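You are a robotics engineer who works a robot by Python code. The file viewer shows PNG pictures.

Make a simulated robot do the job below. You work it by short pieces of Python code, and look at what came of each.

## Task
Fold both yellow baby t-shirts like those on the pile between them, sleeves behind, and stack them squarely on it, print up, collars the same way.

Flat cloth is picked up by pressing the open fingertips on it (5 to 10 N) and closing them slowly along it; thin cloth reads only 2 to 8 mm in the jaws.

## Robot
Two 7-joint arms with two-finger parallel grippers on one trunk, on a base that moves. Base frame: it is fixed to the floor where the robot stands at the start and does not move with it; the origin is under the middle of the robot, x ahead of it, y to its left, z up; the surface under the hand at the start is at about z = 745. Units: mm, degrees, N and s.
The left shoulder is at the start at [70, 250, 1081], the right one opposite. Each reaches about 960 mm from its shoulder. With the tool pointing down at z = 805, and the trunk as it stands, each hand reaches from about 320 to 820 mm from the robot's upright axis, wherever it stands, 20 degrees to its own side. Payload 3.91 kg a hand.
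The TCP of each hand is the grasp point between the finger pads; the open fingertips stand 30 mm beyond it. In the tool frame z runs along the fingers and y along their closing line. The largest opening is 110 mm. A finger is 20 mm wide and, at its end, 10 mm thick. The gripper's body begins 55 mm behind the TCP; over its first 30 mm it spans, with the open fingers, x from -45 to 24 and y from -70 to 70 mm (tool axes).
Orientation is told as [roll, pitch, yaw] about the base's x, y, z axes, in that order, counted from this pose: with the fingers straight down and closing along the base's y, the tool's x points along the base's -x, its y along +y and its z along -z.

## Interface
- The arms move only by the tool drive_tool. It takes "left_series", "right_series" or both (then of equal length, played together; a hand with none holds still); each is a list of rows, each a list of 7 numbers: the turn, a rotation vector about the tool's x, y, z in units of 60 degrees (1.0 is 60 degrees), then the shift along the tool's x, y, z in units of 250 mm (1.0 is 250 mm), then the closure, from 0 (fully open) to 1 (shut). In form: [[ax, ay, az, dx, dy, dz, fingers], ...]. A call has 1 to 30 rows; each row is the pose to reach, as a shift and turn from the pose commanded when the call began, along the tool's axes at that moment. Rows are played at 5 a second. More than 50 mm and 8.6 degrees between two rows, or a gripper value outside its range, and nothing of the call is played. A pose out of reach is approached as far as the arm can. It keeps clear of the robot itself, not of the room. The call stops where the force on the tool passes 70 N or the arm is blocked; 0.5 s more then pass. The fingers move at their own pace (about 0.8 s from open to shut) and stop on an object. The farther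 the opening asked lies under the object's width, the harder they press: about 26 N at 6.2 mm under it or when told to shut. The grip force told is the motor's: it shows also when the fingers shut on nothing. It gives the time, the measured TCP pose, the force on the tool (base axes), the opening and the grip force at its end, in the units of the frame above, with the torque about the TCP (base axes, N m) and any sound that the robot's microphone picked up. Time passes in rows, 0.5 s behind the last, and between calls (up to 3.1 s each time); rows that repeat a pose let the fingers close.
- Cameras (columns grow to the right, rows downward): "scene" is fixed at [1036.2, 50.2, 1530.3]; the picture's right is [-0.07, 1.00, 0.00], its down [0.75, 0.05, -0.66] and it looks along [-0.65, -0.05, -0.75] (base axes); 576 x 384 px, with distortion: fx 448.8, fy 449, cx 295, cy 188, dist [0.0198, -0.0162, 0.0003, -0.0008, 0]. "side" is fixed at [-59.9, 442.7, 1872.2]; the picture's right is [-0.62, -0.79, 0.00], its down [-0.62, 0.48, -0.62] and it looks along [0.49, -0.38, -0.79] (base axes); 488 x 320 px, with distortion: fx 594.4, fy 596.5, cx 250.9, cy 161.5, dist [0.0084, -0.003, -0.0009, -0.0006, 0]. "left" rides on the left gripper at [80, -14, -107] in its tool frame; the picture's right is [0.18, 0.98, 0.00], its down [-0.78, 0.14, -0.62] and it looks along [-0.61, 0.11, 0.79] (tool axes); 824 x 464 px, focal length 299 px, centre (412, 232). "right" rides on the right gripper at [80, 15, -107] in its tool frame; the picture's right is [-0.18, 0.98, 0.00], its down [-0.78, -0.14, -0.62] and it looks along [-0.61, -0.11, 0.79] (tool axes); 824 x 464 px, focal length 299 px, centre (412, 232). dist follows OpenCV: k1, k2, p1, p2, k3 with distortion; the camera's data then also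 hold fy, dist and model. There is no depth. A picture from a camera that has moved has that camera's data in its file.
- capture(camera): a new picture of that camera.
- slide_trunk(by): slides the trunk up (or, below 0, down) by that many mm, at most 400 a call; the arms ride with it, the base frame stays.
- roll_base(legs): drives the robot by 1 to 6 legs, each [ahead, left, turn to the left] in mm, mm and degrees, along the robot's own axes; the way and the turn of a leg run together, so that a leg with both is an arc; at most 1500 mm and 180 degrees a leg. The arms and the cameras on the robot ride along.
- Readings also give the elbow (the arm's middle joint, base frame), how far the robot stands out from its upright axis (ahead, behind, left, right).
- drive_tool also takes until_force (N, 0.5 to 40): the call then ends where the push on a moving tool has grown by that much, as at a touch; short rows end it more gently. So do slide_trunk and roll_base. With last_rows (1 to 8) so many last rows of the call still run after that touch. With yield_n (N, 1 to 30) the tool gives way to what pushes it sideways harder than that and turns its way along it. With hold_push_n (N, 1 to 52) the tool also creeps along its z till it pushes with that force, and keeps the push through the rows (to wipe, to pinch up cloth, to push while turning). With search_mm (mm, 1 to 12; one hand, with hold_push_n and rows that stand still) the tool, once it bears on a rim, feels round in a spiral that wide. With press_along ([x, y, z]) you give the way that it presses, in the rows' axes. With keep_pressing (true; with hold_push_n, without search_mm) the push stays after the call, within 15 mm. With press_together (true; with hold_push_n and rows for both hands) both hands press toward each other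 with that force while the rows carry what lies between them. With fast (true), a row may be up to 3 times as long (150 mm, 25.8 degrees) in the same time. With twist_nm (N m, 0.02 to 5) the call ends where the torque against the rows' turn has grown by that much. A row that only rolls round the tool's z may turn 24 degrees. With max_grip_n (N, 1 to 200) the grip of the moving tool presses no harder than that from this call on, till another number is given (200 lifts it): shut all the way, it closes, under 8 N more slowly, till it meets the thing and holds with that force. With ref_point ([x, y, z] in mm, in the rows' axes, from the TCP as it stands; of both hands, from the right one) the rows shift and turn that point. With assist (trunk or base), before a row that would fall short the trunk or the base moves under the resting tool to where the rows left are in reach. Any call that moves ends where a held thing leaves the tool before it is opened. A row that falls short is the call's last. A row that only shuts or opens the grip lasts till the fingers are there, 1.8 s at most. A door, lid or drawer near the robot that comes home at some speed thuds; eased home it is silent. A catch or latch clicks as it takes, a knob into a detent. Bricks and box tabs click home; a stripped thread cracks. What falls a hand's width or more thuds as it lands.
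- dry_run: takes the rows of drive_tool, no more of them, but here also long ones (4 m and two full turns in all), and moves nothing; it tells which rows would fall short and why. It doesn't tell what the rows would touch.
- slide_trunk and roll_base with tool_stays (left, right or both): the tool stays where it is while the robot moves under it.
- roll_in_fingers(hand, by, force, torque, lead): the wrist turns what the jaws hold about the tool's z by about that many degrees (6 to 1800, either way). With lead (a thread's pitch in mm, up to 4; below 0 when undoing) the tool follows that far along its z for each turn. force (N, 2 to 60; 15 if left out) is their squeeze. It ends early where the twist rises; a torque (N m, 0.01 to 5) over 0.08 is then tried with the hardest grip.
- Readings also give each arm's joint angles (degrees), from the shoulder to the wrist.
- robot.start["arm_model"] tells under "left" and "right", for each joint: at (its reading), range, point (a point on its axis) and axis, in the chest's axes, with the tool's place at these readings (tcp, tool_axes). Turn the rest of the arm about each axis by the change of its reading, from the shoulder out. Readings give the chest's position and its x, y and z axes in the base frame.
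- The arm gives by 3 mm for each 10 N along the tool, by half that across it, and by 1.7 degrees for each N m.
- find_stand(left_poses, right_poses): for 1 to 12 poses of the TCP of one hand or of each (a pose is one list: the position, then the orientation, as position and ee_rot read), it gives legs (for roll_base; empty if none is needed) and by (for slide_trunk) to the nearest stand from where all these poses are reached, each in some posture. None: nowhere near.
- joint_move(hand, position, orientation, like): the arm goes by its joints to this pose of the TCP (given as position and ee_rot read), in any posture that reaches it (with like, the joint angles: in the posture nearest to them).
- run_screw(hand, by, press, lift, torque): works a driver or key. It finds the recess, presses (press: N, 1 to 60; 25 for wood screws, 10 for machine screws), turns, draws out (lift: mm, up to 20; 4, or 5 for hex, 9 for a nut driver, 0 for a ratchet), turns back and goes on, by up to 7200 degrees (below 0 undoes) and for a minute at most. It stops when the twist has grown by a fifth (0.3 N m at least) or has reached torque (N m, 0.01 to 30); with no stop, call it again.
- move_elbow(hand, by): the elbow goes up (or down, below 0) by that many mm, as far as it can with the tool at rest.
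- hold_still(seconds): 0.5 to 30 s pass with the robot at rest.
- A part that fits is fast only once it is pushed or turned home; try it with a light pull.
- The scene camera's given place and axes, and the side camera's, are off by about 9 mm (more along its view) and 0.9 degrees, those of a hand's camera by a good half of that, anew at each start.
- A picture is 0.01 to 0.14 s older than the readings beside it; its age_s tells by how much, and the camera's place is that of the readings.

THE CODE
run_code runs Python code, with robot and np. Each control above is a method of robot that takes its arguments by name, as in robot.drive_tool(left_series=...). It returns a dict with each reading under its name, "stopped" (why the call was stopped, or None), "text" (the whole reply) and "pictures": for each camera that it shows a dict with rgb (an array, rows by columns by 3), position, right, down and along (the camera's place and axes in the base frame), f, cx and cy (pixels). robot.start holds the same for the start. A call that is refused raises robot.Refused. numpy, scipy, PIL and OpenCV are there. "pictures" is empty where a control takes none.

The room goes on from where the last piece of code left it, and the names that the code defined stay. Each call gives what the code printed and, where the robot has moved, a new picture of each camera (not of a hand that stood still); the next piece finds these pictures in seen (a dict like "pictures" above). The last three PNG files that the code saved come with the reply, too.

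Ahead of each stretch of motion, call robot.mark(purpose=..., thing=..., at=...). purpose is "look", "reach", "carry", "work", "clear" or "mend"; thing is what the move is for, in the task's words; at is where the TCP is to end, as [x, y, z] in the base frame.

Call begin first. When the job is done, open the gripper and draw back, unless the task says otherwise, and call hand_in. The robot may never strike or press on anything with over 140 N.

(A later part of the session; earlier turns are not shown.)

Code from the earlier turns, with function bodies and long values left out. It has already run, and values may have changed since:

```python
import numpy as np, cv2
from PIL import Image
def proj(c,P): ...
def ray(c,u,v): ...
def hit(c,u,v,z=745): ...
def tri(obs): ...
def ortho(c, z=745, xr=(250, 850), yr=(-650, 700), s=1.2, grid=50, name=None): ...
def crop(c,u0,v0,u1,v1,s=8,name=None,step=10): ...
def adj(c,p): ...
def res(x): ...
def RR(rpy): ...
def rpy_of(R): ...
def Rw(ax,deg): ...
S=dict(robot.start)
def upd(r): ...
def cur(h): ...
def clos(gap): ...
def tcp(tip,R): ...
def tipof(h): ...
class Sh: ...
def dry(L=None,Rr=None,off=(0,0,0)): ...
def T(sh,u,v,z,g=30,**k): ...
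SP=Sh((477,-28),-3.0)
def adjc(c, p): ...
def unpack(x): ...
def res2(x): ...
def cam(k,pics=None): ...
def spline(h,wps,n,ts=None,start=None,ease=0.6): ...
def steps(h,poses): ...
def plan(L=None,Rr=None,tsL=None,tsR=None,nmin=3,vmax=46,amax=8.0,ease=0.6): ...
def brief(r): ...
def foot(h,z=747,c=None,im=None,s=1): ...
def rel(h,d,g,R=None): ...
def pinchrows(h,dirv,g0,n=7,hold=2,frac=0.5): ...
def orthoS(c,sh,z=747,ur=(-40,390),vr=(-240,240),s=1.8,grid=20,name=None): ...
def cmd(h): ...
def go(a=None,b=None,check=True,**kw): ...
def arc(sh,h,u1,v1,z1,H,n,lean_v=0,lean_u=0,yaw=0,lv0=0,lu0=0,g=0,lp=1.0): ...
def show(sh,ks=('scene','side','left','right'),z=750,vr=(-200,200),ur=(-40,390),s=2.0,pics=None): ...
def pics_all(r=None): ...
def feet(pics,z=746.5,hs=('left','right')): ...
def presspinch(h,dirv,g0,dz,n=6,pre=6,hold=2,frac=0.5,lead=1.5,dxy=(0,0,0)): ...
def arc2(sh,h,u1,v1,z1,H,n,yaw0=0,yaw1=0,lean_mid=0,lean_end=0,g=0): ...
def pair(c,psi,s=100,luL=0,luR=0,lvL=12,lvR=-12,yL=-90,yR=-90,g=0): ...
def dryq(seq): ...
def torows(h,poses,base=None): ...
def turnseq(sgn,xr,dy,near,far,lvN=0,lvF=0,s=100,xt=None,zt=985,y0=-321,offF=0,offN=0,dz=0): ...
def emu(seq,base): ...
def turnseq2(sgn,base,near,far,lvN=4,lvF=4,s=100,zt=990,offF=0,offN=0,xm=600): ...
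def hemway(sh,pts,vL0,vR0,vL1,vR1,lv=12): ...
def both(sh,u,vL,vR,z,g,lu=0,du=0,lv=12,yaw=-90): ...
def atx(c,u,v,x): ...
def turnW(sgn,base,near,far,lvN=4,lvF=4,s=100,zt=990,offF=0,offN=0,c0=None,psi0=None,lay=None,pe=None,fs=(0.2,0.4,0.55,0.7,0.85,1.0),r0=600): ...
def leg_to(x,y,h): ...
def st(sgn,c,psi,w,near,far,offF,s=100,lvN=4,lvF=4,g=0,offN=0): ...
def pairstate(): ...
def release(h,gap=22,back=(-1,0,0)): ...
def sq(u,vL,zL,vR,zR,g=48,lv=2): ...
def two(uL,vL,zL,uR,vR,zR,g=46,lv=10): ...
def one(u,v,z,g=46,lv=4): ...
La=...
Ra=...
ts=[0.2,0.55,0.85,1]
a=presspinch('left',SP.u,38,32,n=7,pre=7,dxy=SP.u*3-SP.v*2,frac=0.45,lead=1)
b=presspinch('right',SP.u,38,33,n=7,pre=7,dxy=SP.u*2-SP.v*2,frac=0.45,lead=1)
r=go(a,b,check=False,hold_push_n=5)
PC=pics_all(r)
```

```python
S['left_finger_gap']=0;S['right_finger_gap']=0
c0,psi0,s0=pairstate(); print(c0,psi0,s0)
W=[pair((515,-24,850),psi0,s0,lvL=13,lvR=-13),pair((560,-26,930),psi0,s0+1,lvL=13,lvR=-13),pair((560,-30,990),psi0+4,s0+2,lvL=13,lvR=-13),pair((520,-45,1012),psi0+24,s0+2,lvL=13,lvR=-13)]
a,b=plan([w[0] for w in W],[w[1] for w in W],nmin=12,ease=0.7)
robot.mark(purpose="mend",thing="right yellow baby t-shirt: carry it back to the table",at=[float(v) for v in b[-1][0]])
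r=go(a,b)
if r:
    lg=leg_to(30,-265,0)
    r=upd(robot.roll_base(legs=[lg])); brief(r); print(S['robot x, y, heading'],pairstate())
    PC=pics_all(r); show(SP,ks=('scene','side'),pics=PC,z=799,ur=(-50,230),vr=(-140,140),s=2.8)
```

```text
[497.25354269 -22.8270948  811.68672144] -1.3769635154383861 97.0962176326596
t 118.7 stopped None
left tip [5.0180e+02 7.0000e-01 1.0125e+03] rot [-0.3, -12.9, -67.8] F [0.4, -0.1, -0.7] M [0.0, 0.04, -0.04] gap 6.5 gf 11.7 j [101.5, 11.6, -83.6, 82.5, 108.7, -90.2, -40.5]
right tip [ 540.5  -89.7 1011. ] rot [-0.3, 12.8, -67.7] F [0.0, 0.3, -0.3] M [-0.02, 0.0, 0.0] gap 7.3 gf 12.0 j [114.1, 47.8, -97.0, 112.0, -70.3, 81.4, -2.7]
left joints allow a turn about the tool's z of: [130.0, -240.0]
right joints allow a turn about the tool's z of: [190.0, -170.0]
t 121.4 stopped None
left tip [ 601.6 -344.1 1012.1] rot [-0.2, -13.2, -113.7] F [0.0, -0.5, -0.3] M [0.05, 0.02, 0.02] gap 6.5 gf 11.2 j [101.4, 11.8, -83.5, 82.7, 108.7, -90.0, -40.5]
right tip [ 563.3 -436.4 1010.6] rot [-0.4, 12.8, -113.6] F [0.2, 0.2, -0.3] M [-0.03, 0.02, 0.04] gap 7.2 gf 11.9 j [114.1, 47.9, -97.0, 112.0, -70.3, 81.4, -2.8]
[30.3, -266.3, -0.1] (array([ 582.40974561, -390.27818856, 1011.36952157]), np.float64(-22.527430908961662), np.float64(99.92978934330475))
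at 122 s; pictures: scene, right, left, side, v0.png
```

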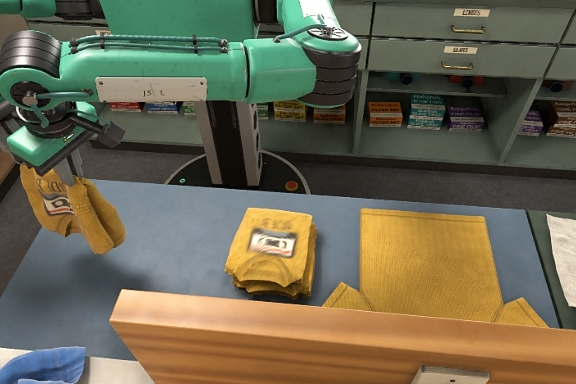

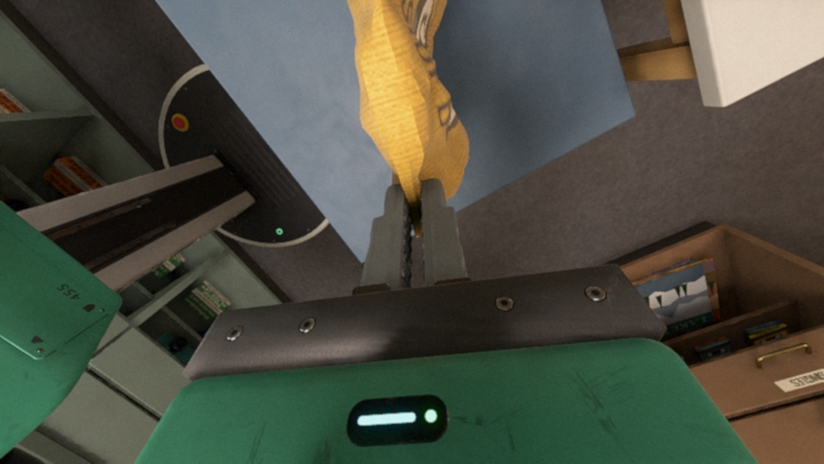

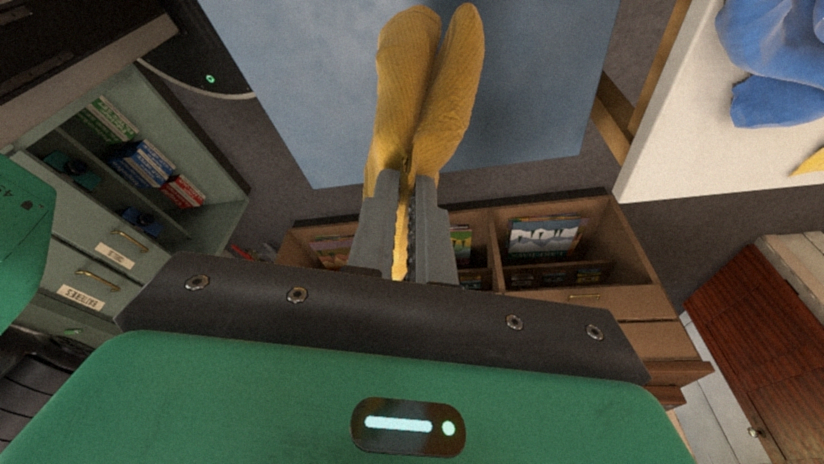

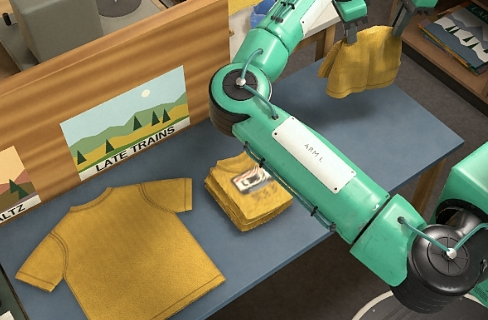

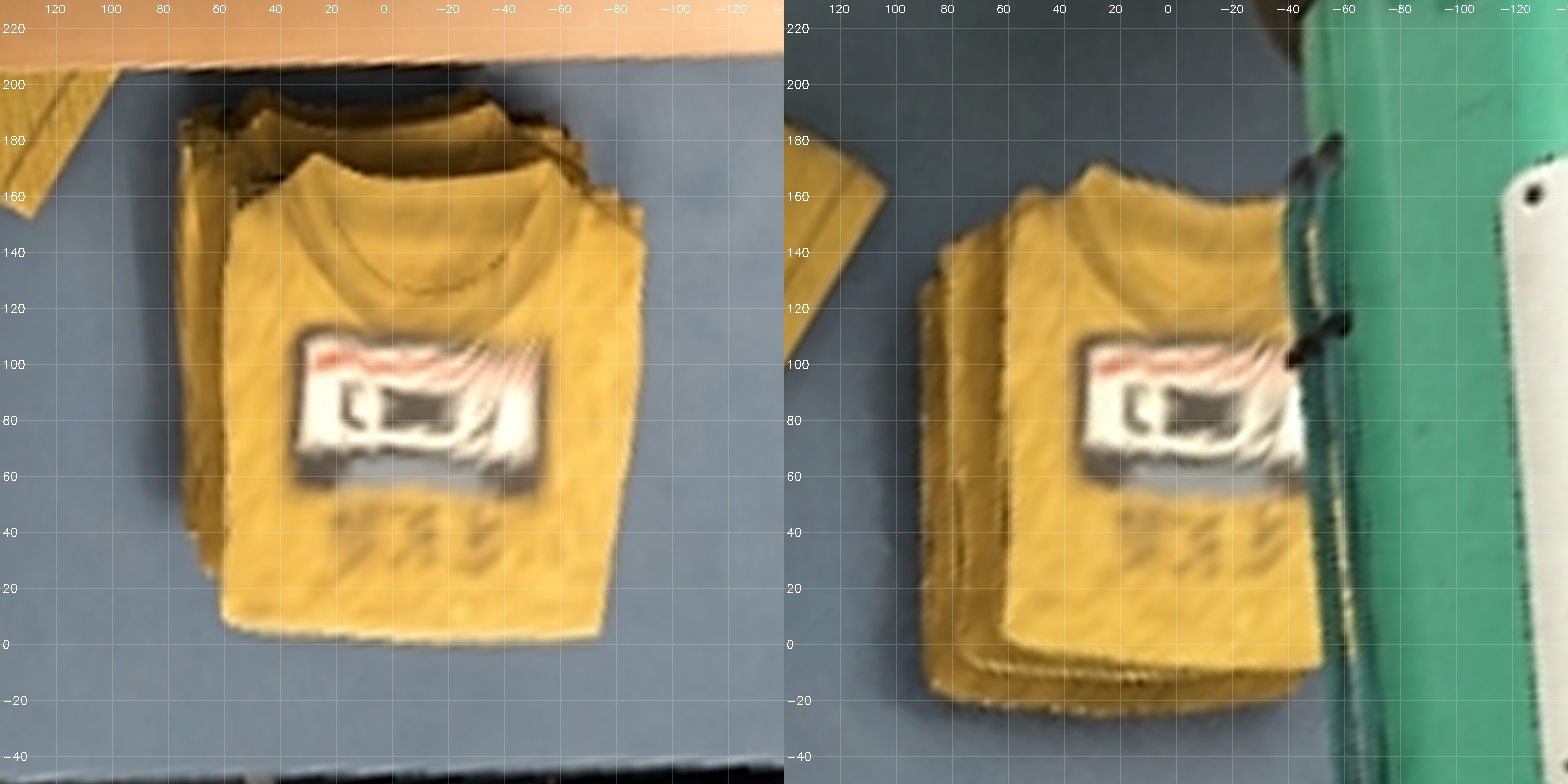

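```python
S['left_finger_gap']=0;S['right_finger_gap']=0
SW=Sh((405,-305),-1.9)
def pw(u,v,z,lu=0,s=99,g=0,lv=13,dpsi=0): 
    p=SW(u,v,z); return pair(p,SW.a+dpsi,s,luL=lu,luR=lu,lvL=lv,lvR=-lv,g=g)
W=[pw(70,-35,985,dpsi=-8),pw(0,-4,940),pw(0,0,915),pw(30,0,897,3),pw(80,0,855,10),pw(130,0,808,18),pw(163,0,765,22)]
a,b=plan([w[0] for w in W],[w[1] for w in W],nmin=21,ease=0.5); print(len(a),steps('left',a))
robot.mark(purpose="mend",thing="right yellow baby t-shirt: lay it on the table",at=[float(v) for v in b[-1][0]])
r=go(a,b)
if r:
    PC=pics_all(r); show(SW,pics=PC,z=758,ur=(-50,230),vr=(-140,140),s=2.8)
```

```text
21 (np.float64(32.9611075428395), 2.918707941045964)
t 127.1 stopped None
left tip [ 569.6 -262.   763.9] rot [-22.4, -12.2, -87.1] F [0.4, -0.4, 0.1] M [0.05, 0.05, -0.05] gap 6.2 gf 10.7 j [81.4, 21.5, -94.5, 85.9, 107.9, -80.2, -28.3]
right tip [ 566.8 -360.3  765.6] rot [-22.2, 11.9, -96.9] F [0.2, 0.0, 0.1] M [0.0, 0.01, 0.0] gap 7.2 gf 11.1 j [87.7, 32.2, -103.3, 92.6, -67.0, 74.8, -31.1]
left joints allow a turn about the tool's z of: [140.0, -230.0]
right joints allow a turn about the tool's z of: [230.0, -140.0]
at 128 s; pictures: scene, right, left, side, v0.png, v1.png
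```

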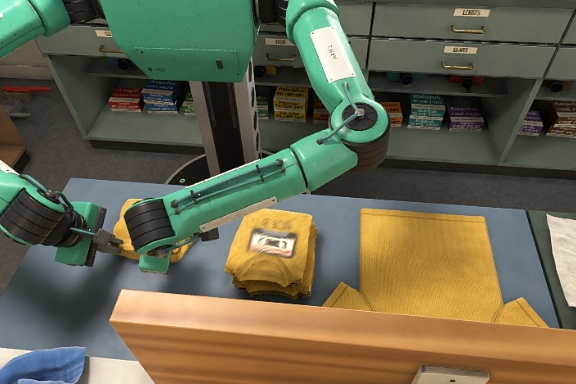

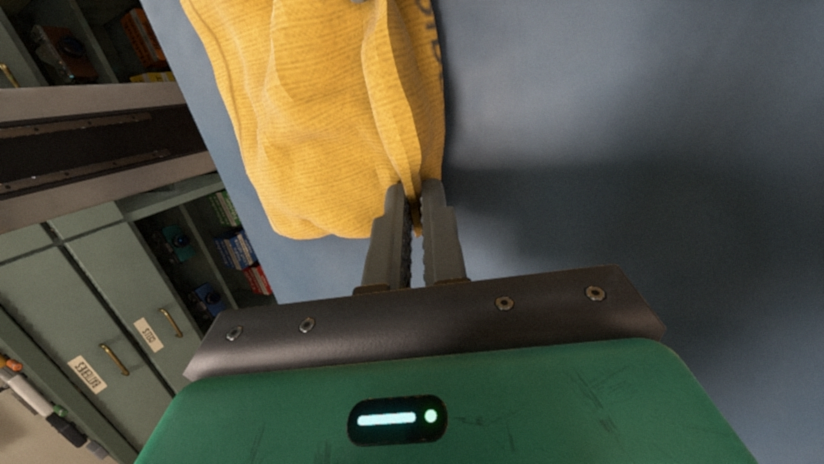

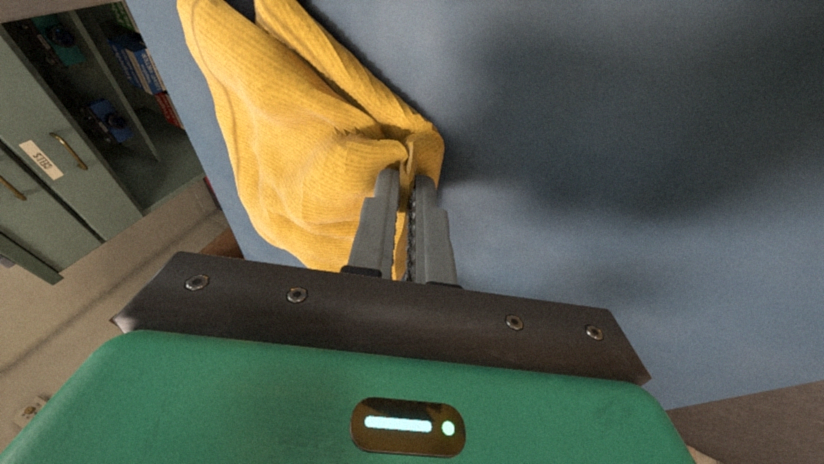

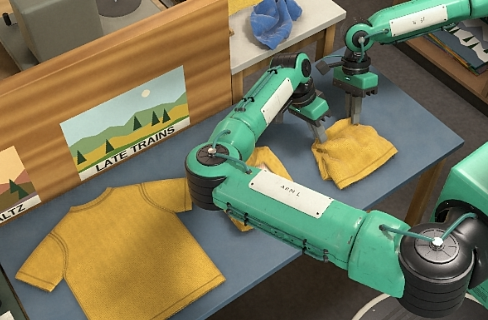

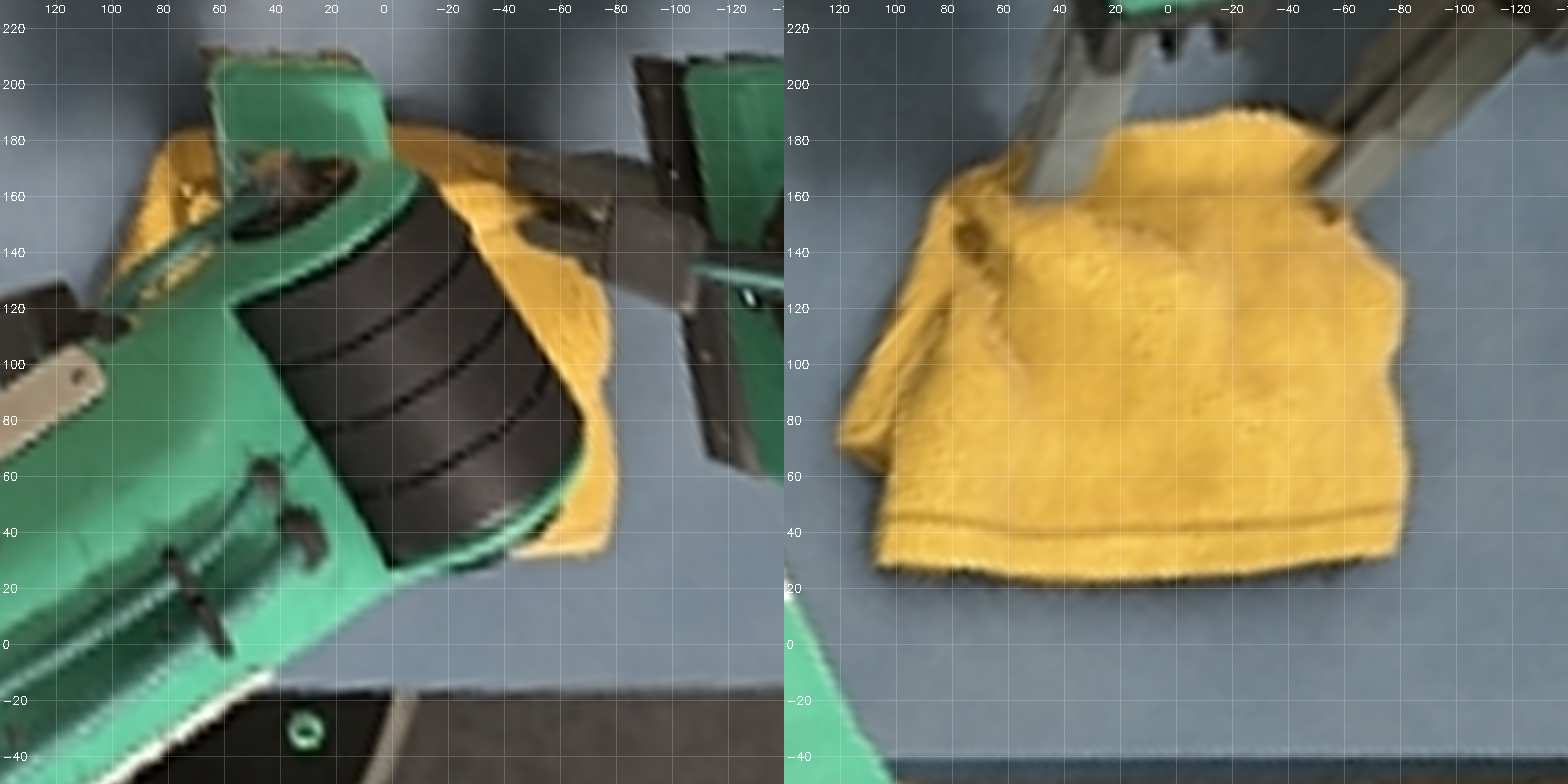

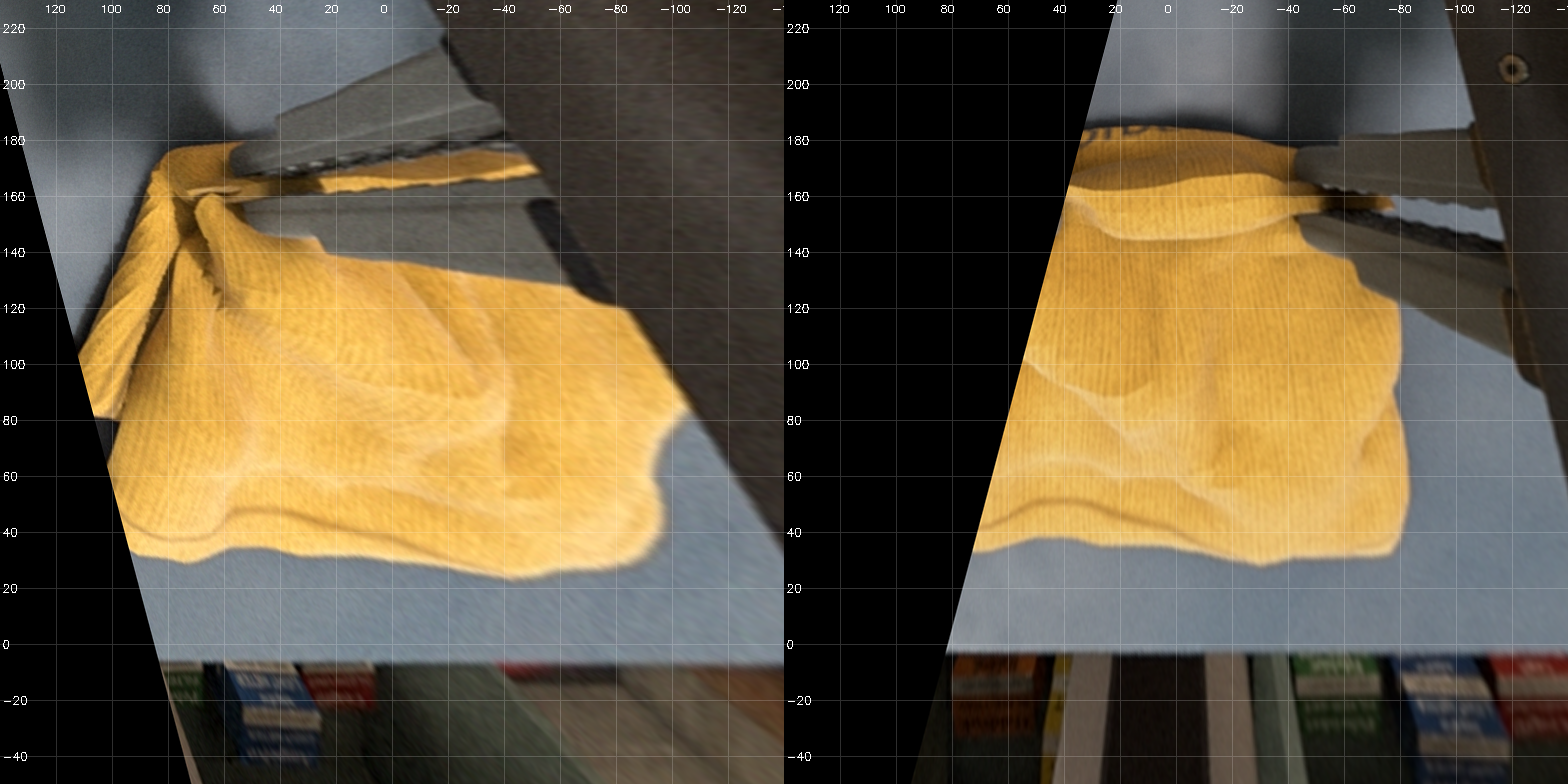

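```python
def bw(uL,vL,uR,vR,z,g,lu=0,lv=8): return T(SW,uL,vL,z,g=g,yaw=-90,lean_v=lv,lean_u=lu),T(SW,uR,vR,z,g=g,yaw=-90,lean_v=-lv,lean_u=lu)
seq=[bw(164,49.5,164,-49.5,767,15,22,13),bw(166,49.5,166,-49.5,770,23,22,13),bw(172,50,172,-50,784,24,20,13),bw(172,52,172,-52,802,25,15,12)]
a=[q[0] for q in seq];b=[q[1] for q in seq]
W=[bw(140,62,140,-55,822,27,8,11),bw(60,84,62,-60,812,28,0,7),bw(46,86,49,-60,790,28,0,6)]
a+=spline('left',[w[0] for w in W],8,start=a[-1],ease=0.5);b+=spline('right',[w[1] for w in W],8,start=b[-1],ease=0.5)
robot.mark(purpose="mend",thing="right yellow baby t-shirt: reach its hem",at=[float(v) for v in b[-1][0]])
r=go(a,b)
if r:
    PC=pics_all(r); show(SW,pics=PC,z=756,ur=(-50,230),vr=(-140,140),s=2.8); feet(PC,z=750)
```

```text
t 132.1 stopped None
left tip [ 453.5 -220.3  790.5] rot [-0.1, -6.0, -91.7] F [0.2, -0.2, -0.4] M [0.03, 0.03, -0.01] gap 26.3 gf 0.1 j [89.7, 30.5, -101.8, 123.7, 82.7, -74.3, 2.3]
right tip [ 451.4 -366.3  789.9] rot [-0.4, 6.3, -91.6] F [0.2, -0.2, 0.0] M [0.03, 0.03, 0.01] gap 26.1 gf 0.1 j [97.1, 37.1, -110.5, 127.5, -95.5, 67.4, 1.7]
left joints allow a turn about the tool's z of: [170.0, -170.0]
right joints allow a turn about the tool's z of: [170.0, -170.0]
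at 132 s; pictures: scene, right, left, side, v0.png, v1.png, c1.png
```

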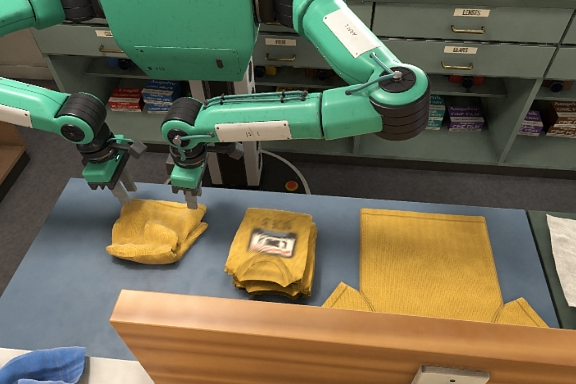

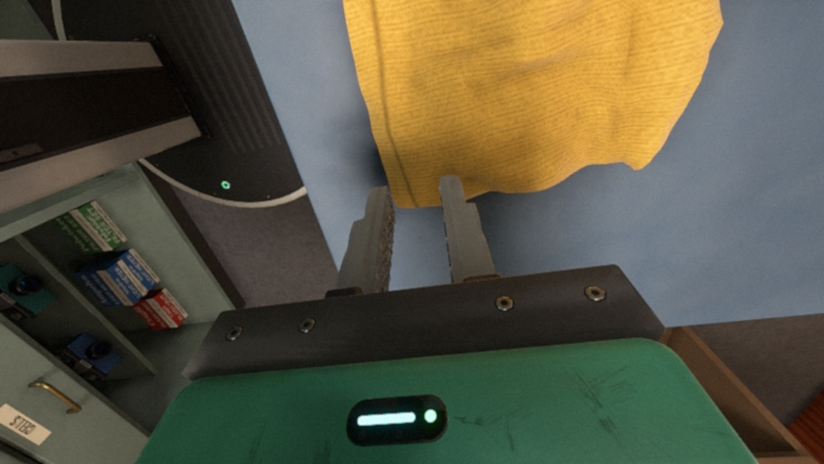

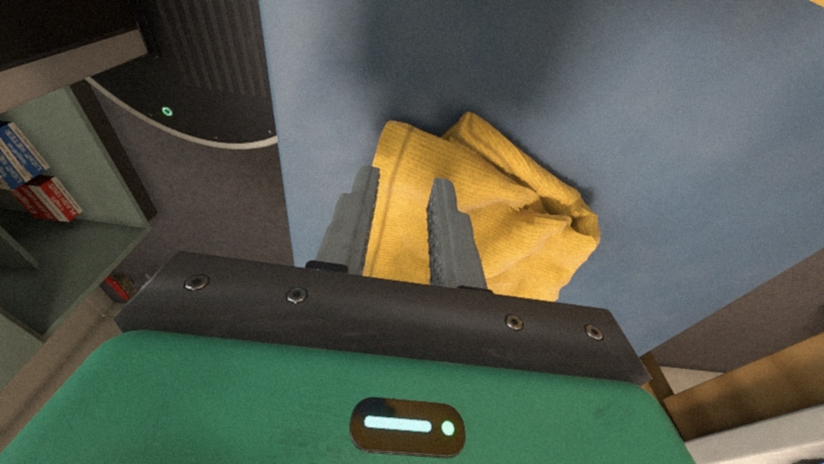

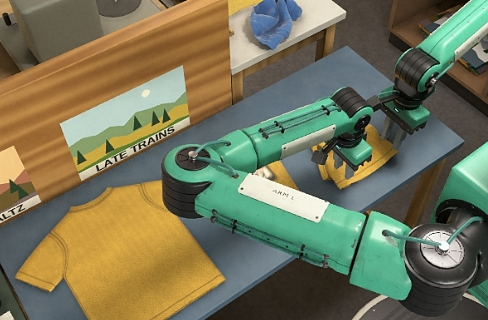

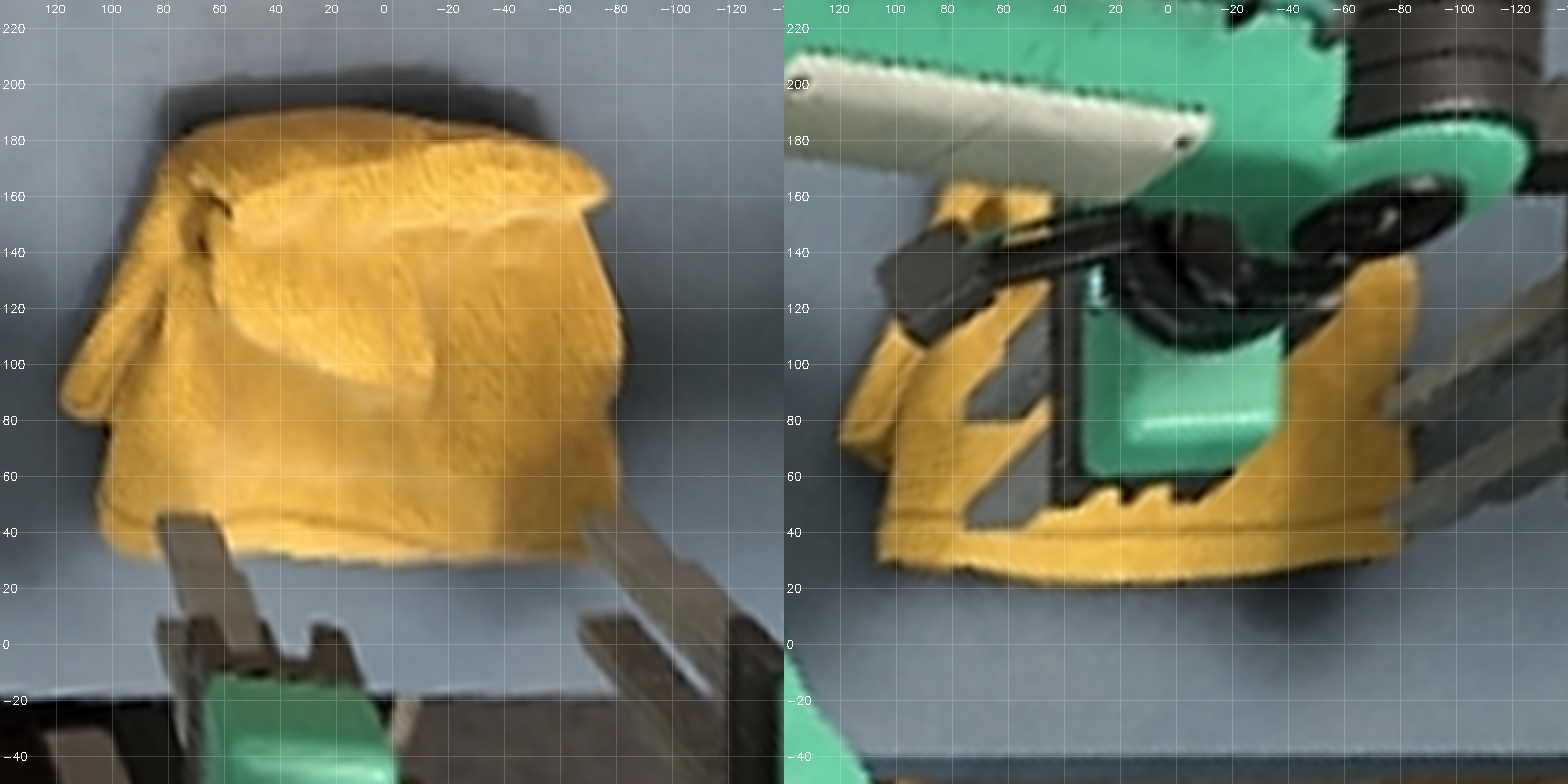

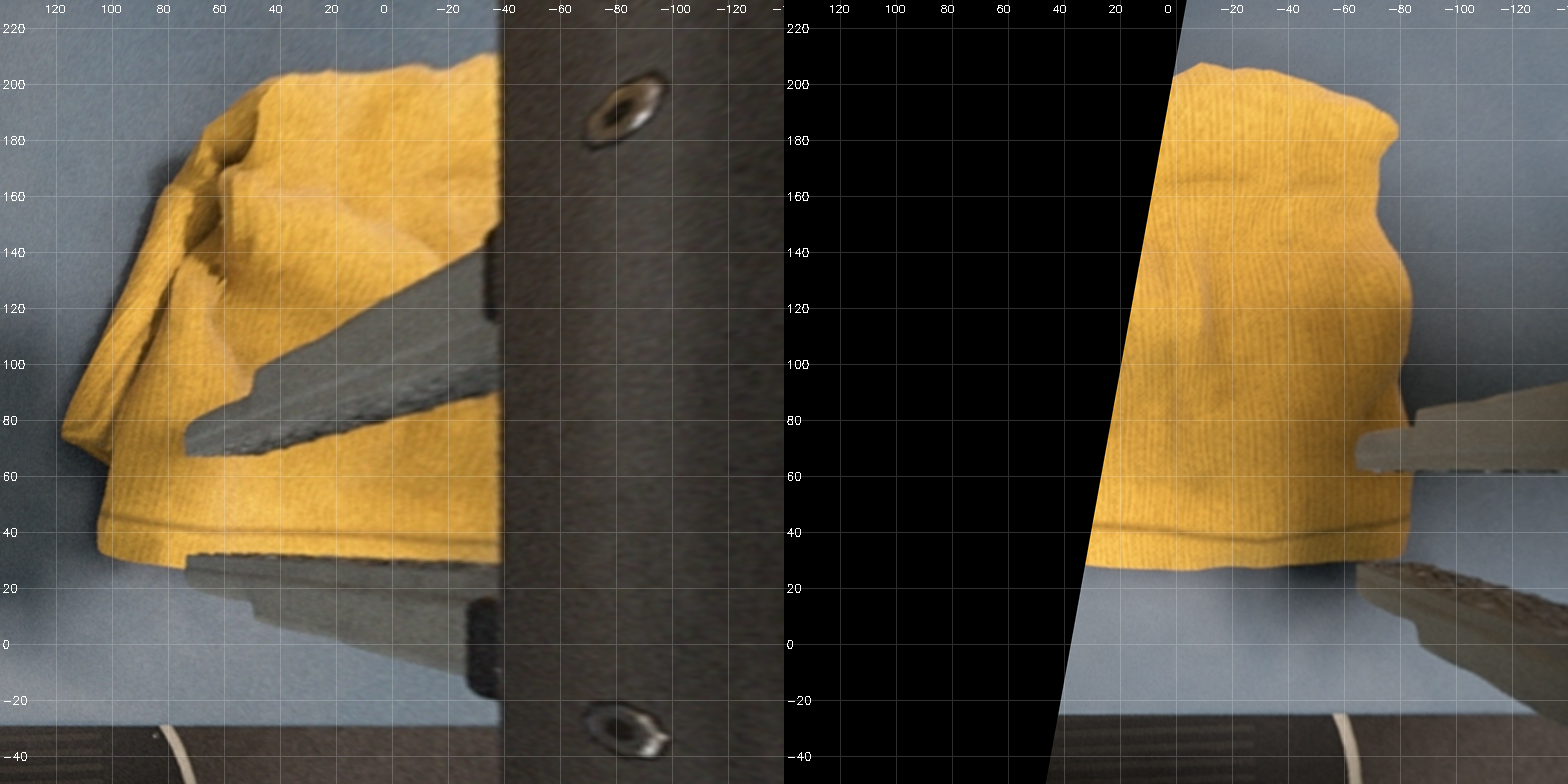

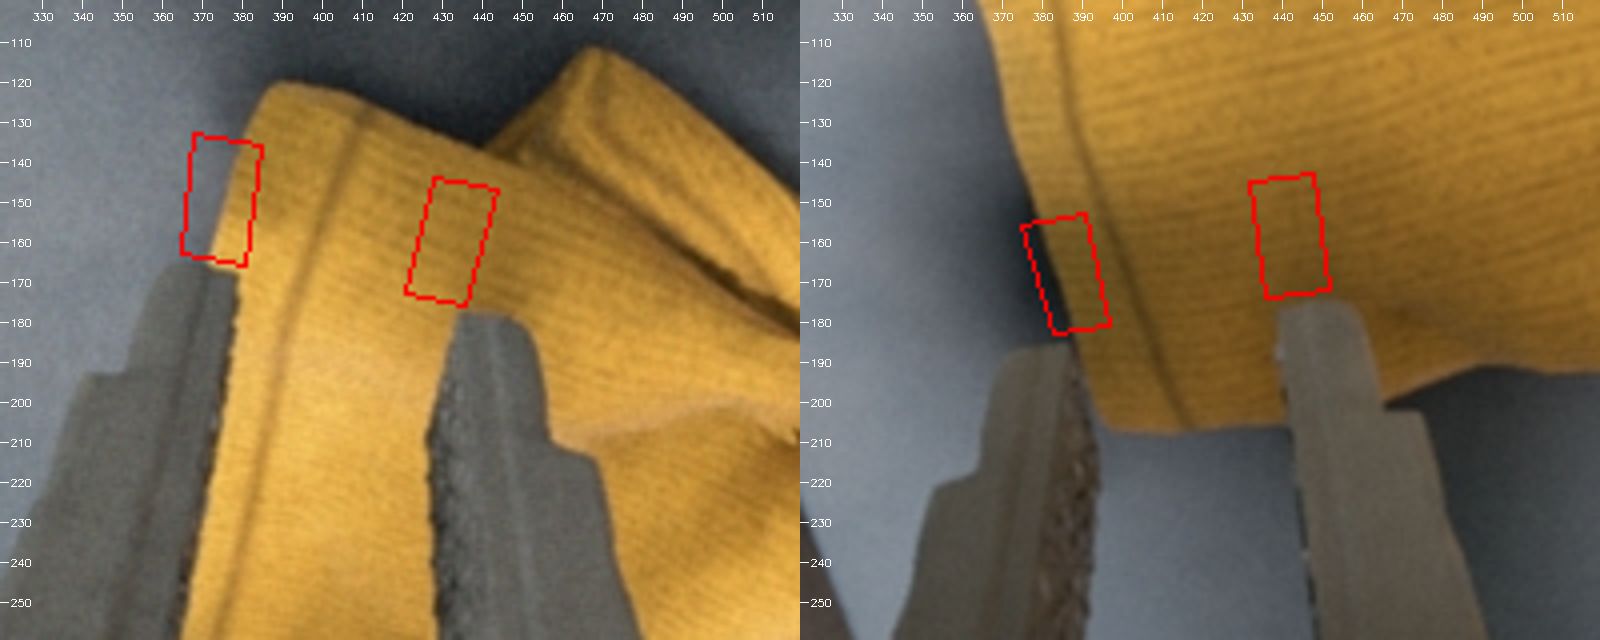

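```python
a=presspinch('left',SW.u,27,38,n=6,pre=7,dxy=SW.u*1.5+SW.v*2);b=presspinch('right',SW.u,27,38,n=6,pre=7,dxy=-SW.u*1.5-SW.v*4)
robot.mark(purpose="mend",thing="right yellow baby t-shirt: pinch the hem corners",at=[462,-370,778])
r=go(a,b,check=False,hold_push_n=6)
PC=pics_all(r)
Image.fromarray(np.hstack([crop(PC['left']['rgb'],300,90,520,280,4),crop(PC['right']['rgb'],310,60,530,250,4)])).save('c1.png')
print(SW.inv(tipof('left')),SW.inv(tipof('right')))
```

```text
t 140.1 stopped None
left tip [ 467.4 -219.8  748.9] rot [0.1, -6.0, -92.0] F [-1.4, -1.3, 5.4] M [-0.04, 0.02, -0.03] gap 4.3 gf 26.2 j [85.6, 30.0, -104.0, 119.9, 78.2, -72.0, -0.3]
right tip [ 461.5 -370.1  749.6] rot [0.0, 6.5, -91.5] F [-1.8, -0.1, 6.2] M [0.03, -0.01, 0.01] gap 2.6 gf 4.8 j [92.7, 36.9, -112.5, 124.5, -100.6, 65.1, 0.4]
left joints allow a turn about the tool's z of: [170.0, -190.0]
right joints allow a turn about the tool's z of: [170.0, -170.0]
[ 59.58492293  87.18771699 748.86438858] [ 58.61641287 -63.19637408 749.59284433]
at 140 s; pictures: scene, right, left, side, c1.png
```

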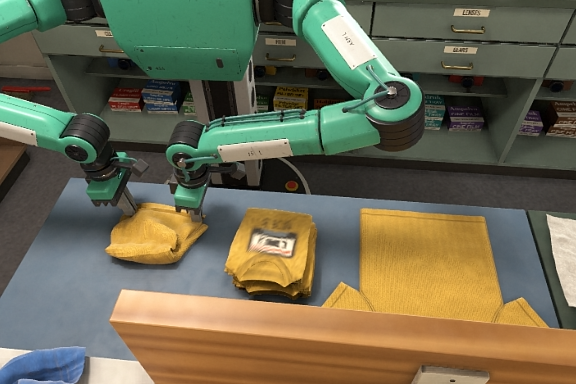

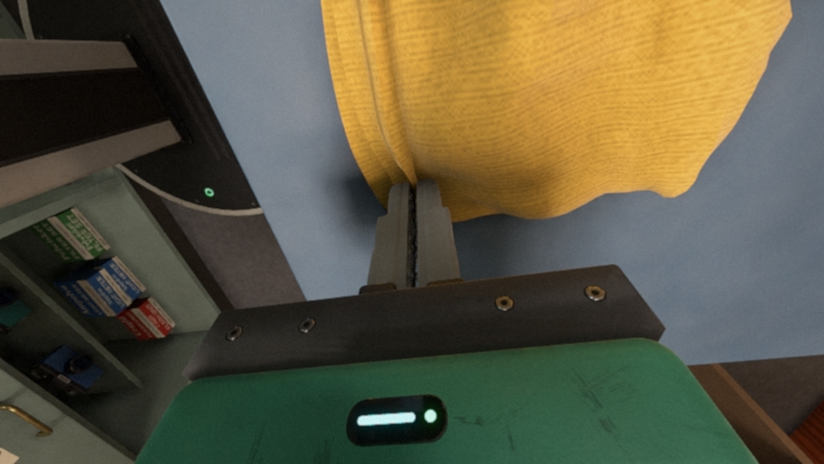

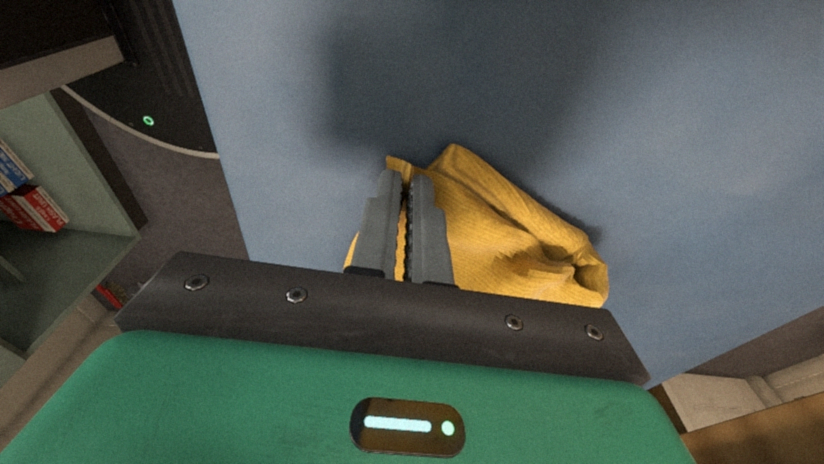

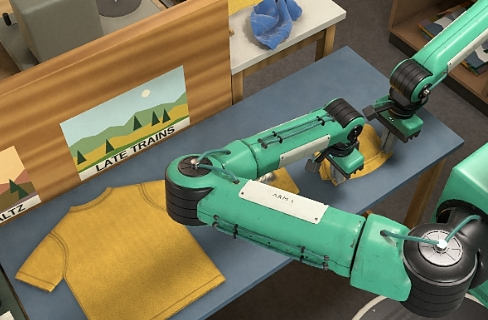

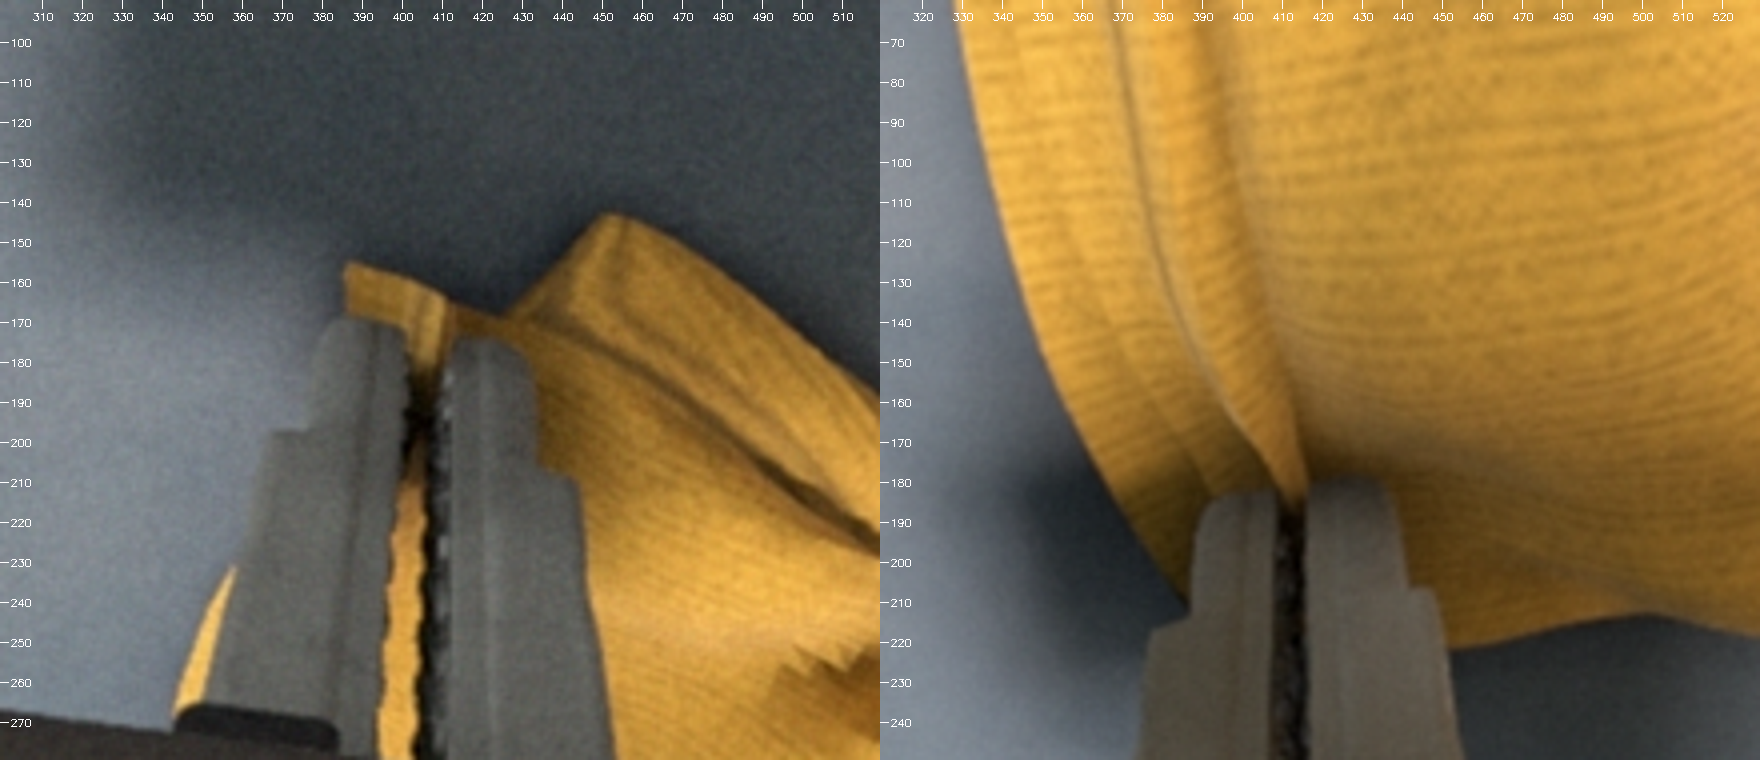

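```python
S['left_finger_gap']=0;S['right_finger_gap']=0
W=[bw(66,87,66,-63,785,0,0,6),bw(110,87,110,-63,845,0,4,6),bw(190,87,190,-63,880,0,8,6),bw(270,87,270,-63,870,0,10,6)]
a,b=plan([w[0] for w in W],[w[1] for w in W],nmin=12,ease=0.6)
robot.mark(purpose="mend",thing="right yellow baby t-shirt: open the hem half",at=[float(v) for v in b[-1][0]])
r=go(a,b)
if r:
    PC=pics_all(r); show(SW,pics=PC,z=754,ur=(-20,330),vr=(-150,170),s=2.5); crop(PC['side']['rgb'],280,60,430,210,6,'c1.png')
```

```text
t 143.0 stopped None
left tip [ 678.1 -226.1  867.9] rot [-10.1, -5.9, -90.5] F [0.2, -1.1, -0.5] M [0.1, 0.03, -0.03] gap 4.3 gf 25.8 j [92.8, 18.6, -93.5, 74.3, 104.7, -89.0, -35.8]
right tip [ 673.6 -377.9  869.2] rot [-10.3, 5.5, -93.4] F [0.0, 0.3, -0.1] M [0.0, 0.01, 0.01] gap 2.6 gf 4.8 j [98.3, 26.3, -102.1, 79.7, -69.7, 84.5, -36.3]
left joints allow a turn about the tool's z of: [130.0, -230.0]
right joints allow a turn about the tool's z of: [230.0, -130.0]
at 144 s; pictures: scene, right, left, side, v0.png, v1.png, c1.png
```

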